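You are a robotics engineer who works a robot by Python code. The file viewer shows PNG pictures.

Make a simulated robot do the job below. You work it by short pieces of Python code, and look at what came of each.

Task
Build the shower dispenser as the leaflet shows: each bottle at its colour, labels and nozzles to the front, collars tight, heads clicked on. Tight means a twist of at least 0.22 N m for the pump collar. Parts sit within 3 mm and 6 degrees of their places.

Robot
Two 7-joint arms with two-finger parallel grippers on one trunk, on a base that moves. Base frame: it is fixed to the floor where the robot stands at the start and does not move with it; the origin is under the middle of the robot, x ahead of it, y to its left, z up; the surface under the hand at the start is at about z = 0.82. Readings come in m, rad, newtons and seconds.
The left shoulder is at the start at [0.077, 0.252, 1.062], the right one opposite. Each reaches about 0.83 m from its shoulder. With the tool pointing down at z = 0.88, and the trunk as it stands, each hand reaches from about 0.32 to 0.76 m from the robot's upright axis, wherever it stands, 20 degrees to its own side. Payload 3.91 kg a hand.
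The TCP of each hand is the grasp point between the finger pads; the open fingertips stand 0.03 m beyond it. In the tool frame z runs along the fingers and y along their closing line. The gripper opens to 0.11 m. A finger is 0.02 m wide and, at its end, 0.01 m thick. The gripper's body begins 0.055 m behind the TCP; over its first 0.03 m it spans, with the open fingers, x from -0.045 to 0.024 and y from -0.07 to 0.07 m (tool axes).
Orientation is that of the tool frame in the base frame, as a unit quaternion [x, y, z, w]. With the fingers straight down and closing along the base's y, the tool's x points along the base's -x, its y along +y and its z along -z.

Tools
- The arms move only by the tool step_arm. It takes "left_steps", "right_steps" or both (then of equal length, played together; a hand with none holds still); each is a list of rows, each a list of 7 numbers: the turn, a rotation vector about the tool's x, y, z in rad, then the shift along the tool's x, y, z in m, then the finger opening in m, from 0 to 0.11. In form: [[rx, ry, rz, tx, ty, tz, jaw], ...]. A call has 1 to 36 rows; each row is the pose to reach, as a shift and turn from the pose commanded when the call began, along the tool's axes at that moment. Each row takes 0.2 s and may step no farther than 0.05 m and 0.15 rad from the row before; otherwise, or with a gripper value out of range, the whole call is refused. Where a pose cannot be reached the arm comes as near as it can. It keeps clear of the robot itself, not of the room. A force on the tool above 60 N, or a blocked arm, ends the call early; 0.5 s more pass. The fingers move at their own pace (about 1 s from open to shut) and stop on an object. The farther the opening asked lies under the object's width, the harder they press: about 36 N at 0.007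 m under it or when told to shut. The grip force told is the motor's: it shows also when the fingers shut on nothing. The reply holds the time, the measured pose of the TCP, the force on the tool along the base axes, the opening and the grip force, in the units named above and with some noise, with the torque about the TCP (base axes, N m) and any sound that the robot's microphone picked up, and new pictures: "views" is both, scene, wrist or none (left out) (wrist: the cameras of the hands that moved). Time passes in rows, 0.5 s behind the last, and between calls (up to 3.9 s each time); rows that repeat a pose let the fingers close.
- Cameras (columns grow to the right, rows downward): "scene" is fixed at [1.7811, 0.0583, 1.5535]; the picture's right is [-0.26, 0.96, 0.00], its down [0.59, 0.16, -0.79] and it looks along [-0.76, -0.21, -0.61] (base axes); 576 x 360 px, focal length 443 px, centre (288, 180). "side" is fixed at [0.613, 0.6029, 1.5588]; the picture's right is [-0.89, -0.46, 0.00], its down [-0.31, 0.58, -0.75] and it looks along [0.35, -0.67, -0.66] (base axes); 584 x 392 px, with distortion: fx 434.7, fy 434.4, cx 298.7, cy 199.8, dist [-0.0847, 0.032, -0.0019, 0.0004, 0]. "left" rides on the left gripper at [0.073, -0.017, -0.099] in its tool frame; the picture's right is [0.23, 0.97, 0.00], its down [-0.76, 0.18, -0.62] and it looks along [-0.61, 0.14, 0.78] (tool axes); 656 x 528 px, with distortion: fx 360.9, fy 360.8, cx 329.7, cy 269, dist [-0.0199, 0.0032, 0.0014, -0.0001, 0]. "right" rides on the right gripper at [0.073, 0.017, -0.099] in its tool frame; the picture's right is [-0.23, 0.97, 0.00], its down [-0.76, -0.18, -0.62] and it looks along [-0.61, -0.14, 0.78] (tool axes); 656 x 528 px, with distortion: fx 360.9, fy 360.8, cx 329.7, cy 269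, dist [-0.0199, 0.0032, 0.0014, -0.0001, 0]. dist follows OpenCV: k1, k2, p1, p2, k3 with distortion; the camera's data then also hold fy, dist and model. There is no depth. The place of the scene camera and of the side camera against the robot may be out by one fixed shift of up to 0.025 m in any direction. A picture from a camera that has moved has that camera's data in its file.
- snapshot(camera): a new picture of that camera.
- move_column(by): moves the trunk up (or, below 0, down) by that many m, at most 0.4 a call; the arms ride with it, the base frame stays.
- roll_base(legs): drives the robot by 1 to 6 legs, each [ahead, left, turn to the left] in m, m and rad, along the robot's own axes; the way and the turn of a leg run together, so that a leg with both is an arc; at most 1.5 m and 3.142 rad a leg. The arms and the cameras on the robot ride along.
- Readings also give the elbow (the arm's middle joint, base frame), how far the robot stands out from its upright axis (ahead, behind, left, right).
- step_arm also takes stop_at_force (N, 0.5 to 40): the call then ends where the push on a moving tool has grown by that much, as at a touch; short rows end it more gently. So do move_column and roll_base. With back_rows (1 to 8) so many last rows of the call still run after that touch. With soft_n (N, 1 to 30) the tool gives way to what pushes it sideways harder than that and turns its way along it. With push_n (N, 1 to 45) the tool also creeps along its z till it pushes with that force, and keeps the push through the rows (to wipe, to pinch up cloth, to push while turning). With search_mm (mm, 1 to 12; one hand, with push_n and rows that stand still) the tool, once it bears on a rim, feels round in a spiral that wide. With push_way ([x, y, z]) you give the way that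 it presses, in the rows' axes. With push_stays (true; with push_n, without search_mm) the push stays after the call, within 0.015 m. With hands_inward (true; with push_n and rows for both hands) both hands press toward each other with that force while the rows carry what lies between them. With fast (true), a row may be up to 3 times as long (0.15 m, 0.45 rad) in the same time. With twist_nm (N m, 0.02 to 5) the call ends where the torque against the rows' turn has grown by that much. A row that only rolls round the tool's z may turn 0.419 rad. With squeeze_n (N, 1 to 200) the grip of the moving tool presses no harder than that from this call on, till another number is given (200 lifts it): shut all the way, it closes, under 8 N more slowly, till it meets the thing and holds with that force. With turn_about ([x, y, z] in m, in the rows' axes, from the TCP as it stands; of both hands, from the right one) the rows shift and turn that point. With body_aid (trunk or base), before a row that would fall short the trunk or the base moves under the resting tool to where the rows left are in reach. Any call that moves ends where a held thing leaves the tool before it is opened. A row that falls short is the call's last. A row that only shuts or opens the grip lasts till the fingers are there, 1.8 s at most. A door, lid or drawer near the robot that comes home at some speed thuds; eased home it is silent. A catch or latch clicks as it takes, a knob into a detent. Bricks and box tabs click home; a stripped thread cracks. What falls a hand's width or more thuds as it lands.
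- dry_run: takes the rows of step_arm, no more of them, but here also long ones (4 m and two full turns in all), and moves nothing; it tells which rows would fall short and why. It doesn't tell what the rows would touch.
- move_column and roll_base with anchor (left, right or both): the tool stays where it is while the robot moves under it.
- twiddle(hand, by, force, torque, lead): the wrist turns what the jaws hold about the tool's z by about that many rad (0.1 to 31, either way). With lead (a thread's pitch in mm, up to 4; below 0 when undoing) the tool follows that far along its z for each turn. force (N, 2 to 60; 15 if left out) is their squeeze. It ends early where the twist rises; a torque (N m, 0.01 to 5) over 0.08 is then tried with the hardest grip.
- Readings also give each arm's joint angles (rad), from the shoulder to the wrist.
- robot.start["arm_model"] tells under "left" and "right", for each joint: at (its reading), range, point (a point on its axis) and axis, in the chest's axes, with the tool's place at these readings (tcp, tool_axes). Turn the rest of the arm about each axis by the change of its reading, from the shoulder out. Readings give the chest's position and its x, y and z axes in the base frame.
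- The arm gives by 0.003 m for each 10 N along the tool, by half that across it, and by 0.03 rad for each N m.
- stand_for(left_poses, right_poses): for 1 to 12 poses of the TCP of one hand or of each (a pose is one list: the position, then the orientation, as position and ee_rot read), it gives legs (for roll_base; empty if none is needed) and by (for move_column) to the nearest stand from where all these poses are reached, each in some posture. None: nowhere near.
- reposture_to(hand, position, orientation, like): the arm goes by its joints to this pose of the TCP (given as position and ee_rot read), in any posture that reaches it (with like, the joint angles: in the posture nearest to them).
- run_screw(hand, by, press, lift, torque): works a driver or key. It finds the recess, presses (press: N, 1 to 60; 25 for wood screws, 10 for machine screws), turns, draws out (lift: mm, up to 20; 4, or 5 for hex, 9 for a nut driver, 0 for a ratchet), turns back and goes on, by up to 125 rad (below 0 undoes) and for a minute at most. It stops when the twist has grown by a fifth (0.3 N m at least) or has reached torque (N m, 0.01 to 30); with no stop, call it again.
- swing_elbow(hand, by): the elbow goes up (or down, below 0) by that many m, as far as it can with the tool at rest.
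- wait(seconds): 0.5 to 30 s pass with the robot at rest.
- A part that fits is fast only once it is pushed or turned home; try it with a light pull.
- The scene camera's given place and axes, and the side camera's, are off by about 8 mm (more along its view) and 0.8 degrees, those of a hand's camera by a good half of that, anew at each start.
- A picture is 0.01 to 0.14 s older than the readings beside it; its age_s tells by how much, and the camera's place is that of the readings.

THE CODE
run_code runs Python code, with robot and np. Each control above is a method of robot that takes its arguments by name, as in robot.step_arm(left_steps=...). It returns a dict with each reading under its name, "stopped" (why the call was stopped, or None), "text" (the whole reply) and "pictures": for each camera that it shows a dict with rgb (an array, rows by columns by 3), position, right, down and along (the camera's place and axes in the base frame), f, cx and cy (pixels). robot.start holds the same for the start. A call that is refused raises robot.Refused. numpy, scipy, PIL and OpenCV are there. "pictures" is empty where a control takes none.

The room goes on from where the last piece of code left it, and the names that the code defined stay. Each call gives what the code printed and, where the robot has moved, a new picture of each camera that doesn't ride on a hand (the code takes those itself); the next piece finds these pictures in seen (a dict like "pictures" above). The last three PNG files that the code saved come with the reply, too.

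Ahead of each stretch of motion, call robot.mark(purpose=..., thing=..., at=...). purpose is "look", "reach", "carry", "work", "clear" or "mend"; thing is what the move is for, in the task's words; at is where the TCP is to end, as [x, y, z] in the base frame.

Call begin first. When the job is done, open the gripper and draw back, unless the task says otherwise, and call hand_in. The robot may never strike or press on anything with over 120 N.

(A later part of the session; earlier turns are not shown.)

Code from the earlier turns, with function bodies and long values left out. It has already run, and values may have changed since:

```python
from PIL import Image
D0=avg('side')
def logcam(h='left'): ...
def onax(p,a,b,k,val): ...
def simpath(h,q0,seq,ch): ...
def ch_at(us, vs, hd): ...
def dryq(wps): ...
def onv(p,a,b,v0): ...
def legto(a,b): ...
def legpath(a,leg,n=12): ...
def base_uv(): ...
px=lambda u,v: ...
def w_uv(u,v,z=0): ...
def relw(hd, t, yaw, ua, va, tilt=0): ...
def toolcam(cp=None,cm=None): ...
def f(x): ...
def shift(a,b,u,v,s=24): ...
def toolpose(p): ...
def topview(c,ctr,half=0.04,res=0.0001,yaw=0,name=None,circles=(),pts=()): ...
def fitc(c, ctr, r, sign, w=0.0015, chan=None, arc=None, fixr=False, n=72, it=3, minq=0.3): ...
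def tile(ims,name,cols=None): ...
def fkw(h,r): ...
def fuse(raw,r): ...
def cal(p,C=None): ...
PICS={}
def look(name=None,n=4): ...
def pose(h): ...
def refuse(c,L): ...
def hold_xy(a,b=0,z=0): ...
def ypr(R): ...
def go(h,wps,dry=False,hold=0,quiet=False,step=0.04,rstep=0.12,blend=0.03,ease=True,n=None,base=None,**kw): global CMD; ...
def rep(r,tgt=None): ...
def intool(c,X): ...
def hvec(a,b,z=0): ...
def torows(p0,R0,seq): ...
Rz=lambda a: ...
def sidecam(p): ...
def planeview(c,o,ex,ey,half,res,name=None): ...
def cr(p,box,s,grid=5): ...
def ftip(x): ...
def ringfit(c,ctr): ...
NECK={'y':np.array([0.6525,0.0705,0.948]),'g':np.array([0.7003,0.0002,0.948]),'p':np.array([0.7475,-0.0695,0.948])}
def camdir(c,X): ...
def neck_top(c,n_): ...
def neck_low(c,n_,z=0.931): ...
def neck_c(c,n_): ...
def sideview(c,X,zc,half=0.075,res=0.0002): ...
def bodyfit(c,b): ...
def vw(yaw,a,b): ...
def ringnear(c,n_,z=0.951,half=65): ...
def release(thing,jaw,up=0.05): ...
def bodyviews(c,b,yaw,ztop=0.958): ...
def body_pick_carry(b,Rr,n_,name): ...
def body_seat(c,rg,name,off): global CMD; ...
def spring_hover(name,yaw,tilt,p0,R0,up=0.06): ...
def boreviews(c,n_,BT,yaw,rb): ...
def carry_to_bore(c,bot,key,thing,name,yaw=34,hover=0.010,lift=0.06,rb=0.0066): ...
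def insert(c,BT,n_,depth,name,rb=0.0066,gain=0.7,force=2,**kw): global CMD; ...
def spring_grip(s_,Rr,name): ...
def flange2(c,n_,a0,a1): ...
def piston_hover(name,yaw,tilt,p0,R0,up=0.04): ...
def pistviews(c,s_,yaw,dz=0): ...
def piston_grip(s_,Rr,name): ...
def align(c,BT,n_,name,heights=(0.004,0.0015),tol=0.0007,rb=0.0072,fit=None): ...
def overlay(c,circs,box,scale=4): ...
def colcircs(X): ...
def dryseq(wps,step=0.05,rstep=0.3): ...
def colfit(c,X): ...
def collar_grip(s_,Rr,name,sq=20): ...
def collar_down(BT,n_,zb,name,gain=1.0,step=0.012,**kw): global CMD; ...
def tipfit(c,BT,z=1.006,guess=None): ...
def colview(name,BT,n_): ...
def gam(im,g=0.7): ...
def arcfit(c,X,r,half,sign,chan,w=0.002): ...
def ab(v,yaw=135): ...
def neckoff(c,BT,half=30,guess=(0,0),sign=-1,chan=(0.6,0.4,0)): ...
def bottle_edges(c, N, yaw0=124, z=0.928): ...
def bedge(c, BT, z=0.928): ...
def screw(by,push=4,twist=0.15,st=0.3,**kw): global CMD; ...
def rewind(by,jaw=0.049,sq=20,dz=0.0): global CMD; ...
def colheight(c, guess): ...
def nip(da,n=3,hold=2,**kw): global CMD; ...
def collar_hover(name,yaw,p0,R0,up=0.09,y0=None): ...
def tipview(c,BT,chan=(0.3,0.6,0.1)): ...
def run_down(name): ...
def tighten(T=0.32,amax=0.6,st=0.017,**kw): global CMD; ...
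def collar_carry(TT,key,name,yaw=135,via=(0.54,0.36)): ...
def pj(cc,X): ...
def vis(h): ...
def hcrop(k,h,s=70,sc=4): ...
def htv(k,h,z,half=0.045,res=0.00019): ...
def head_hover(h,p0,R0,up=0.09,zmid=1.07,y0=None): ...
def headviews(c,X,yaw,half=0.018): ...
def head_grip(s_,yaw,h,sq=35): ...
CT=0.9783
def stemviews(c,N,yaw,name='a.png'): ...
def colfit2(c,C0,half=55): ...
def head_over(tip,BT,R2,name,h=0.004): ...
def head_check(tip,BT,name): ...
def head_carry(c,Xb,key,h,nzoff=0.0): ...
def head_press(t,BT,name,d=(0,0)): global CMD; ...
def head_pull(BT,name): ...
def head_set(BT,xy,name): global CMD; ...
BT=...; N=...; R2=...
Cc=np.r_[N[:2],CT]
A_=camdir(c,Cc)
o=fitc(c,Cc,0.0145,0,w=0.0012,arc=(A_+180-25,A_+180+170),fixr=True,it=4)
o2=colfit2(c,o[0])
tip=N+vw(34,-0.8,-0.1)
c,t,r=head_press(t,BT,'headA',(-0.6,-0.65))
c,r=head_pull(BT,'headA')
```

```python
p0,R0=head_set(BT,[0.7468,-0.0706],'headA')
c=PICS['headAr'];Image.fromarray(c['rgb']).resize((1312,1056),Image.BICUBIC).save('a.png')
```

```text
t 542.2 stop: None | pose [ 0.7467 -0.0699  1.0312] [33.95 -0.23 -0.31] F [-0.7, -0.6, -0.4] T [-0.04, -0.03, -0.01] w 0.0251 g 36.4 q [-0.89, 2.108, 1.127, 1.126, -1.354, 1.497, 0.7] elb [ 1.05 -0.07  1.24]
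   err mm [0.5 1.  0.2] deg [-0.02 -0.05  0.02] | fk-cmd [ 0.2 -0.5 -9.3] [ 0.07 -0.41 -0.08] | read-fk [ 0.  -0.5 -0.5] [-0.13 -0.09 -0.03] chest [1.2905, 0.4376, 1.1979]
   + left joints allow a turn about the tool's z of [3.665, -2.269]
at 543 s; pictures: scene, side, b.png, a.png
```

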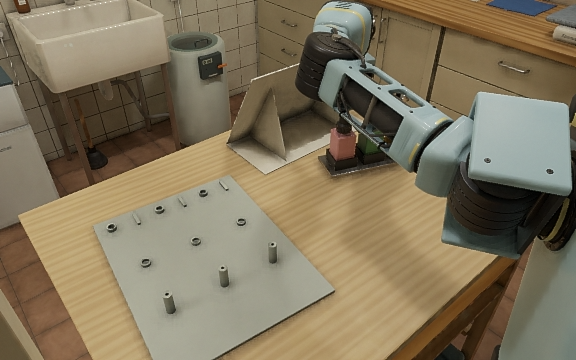

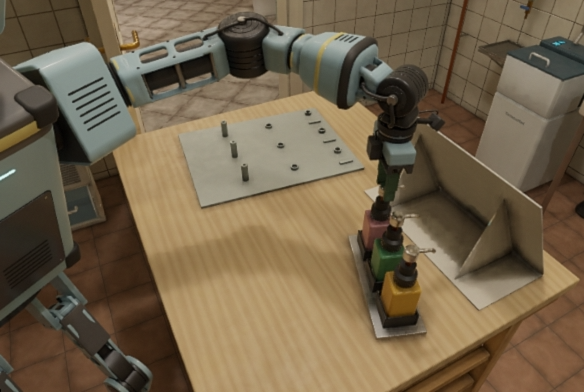

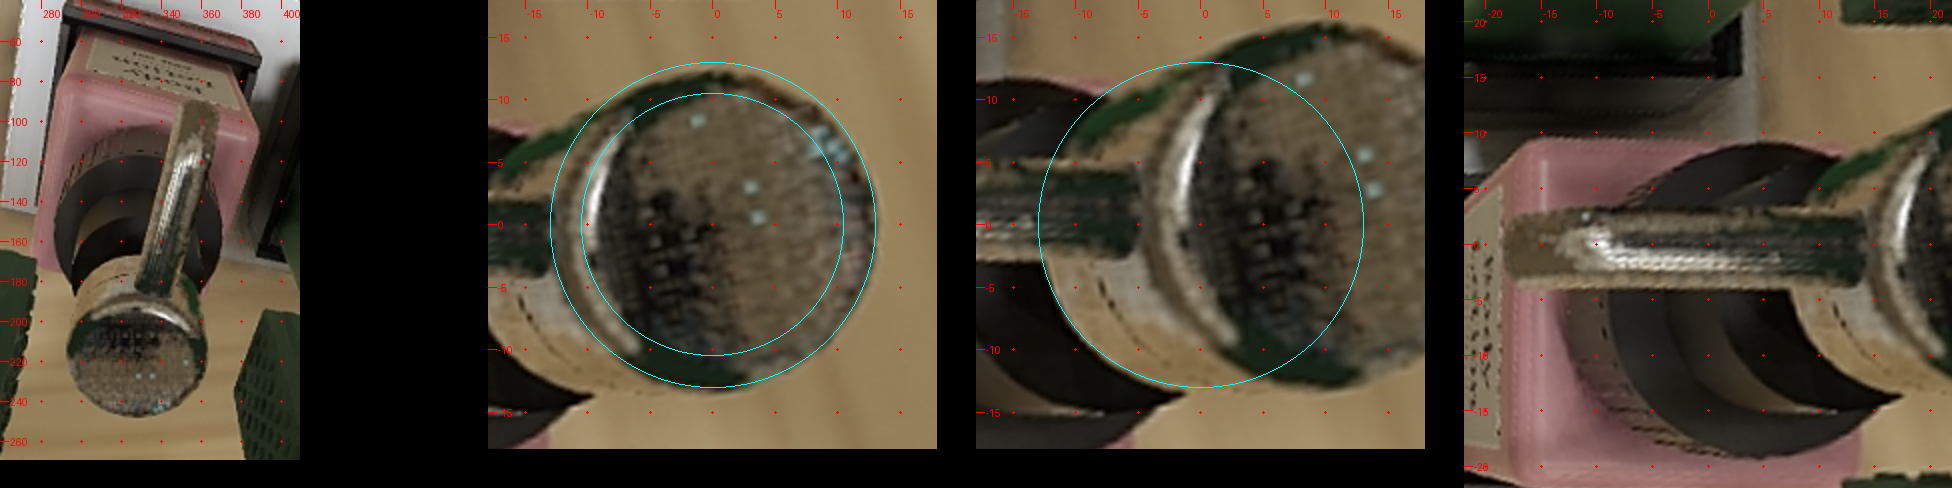

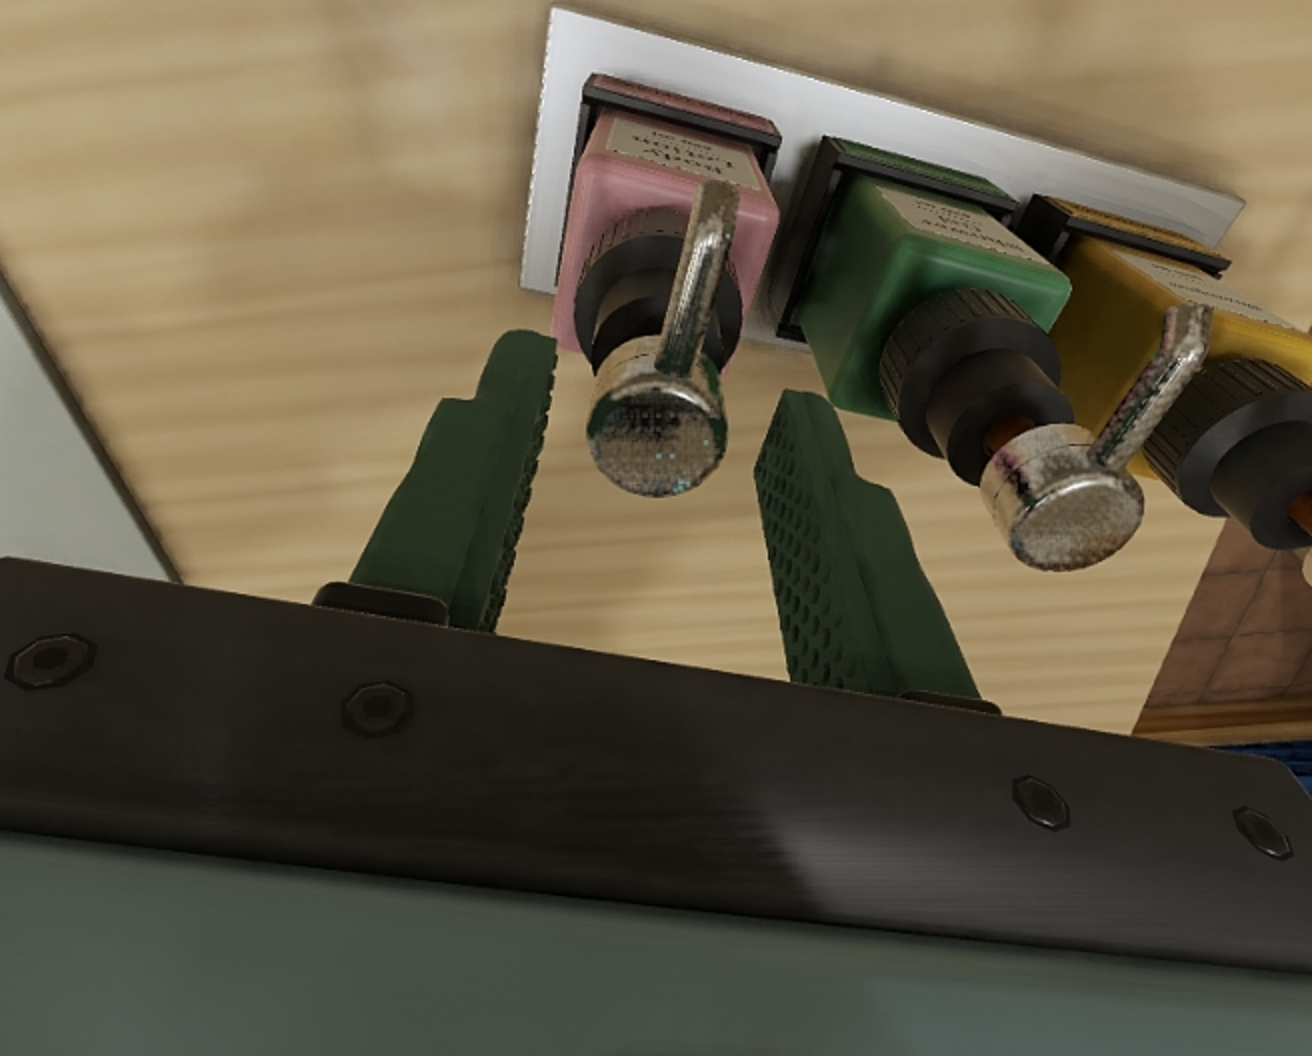

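```python
p0,R0=pose('left');end=np.r_[p0[:2],1.12]+vw(34,170,-60)
w1=[(p0+[0,0,0.04],R0,None),(p0+[0,0,0.075],R0,0.07)]
assert go('left',w1+[(end,R0,0.11)],dry=True)
robot.mark(purpose='clear',thing='pump head',at=list(end))
go('left',w1,quiet=True)
c=look('fin')
go('left',[(end,R0,0.11)])
G=np.array([0.6996,-0.0010])
def fv(z,circ=()): return topview(c,np.r_[G,z],0.14,0.00025,yaw=124,circles=circ).crop((0,280,1120,800))
SC={'y':NECK['y'][:2]+vw(34,-0.65,1.4)[:2],'g':NECK['g'][:2]+vw(34,0.75,-0.35)[:2],'p':NECK['p'][:2]+vw(34,-0.65,0.9)[:2]}
fv(1.0135,[(np.r_[v,0],0.013) for v in SC.values()]).save('a.png')
Image.fromarray(c['rgb']).resize((1312,1056),Image.BICUBIC).save('b.png')
```

```text
t 545.7 stop: None | pose [ 0.9215 -0.026   1.1222] [33.98 -0.1  -0.1 ] F [1.0, -0.1, 0.7] T [0.0, 0.03, -0.01] w 0.1102 g 0.1 q [-0.398, 1.644, 1.114, 1.923, -1.395, 1.876, 1.093] elb [ 1.19 -0.14  1.21]
   err mm [ 0.1 -1.3  2.2] deg [0.09 0.22 0.  ] | fk-cmd [ 0.1 -1.9  0.1] [0.18 0.45 0.07] | read-fk [0.6 0.7 0. ] [-0.08  0.01 -0.11] chest [1.2886, 0.4375, 1.1951]
   + left joints allow a turn about the tool's z of [4.014, -1.92]
at 546 s; pictures: scene, side, a.png, b.png
```

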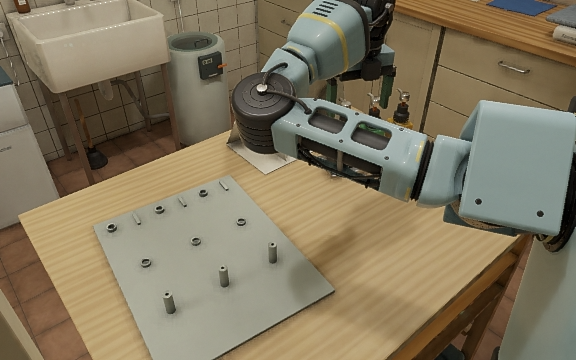

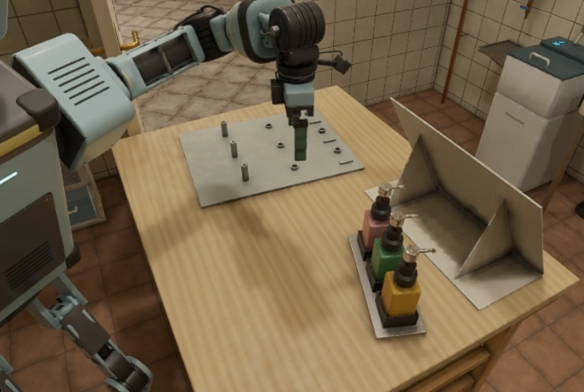

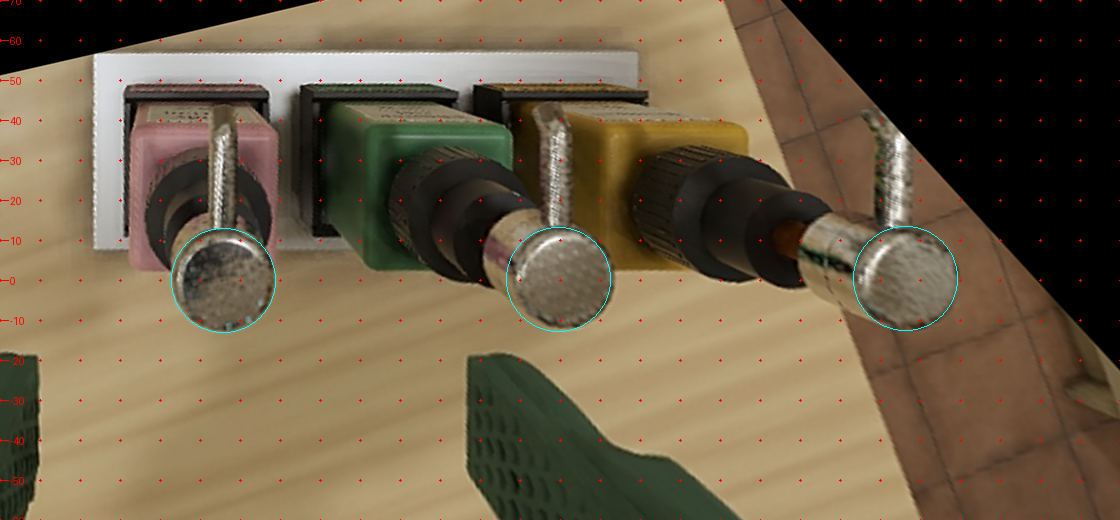

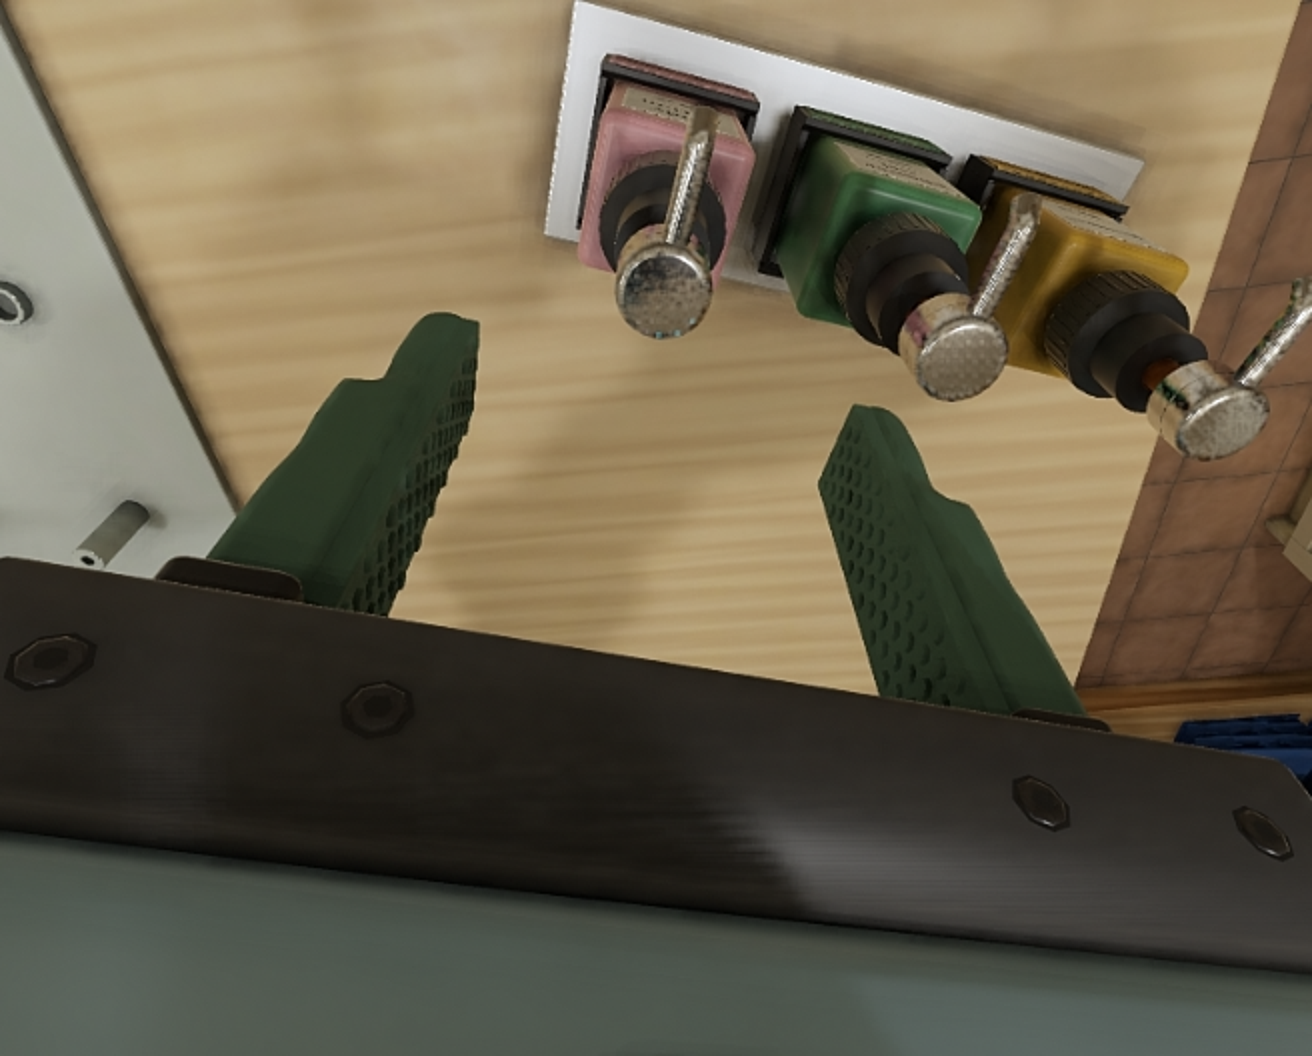

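```python
now=seen['side']['rgb'];box=(330,80,584,350)
def z3(a): return Image.fromarray(a).crop(box).resize((254*3,270*3),Image.BICUBIC)
tile([z3(D0['rgb']),z3(now)],'a.png')
```

```text
at 546 s; pictures: a.png
```

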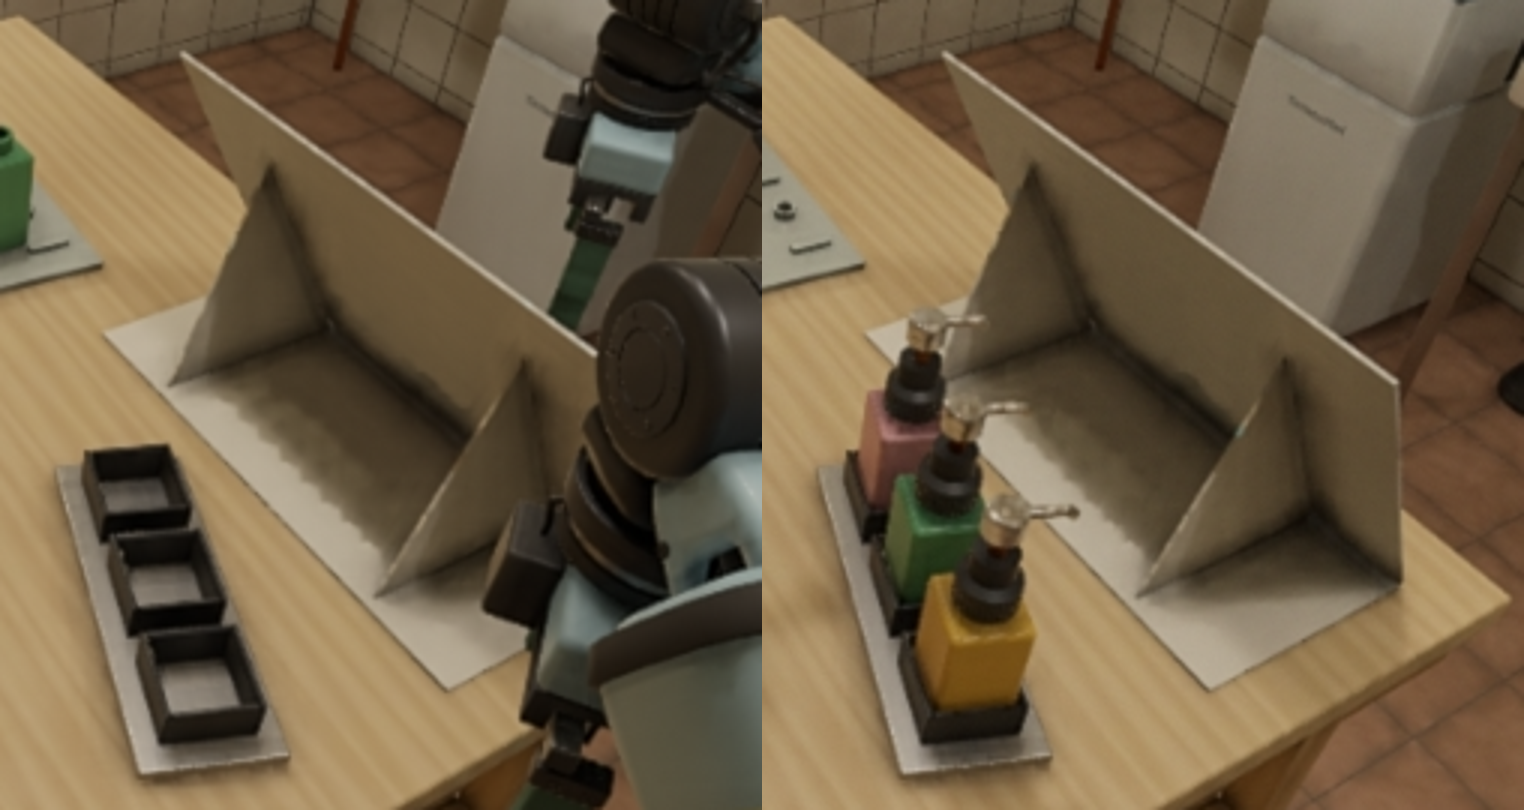

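Request:
hand_in()

```text
Handed in.
```

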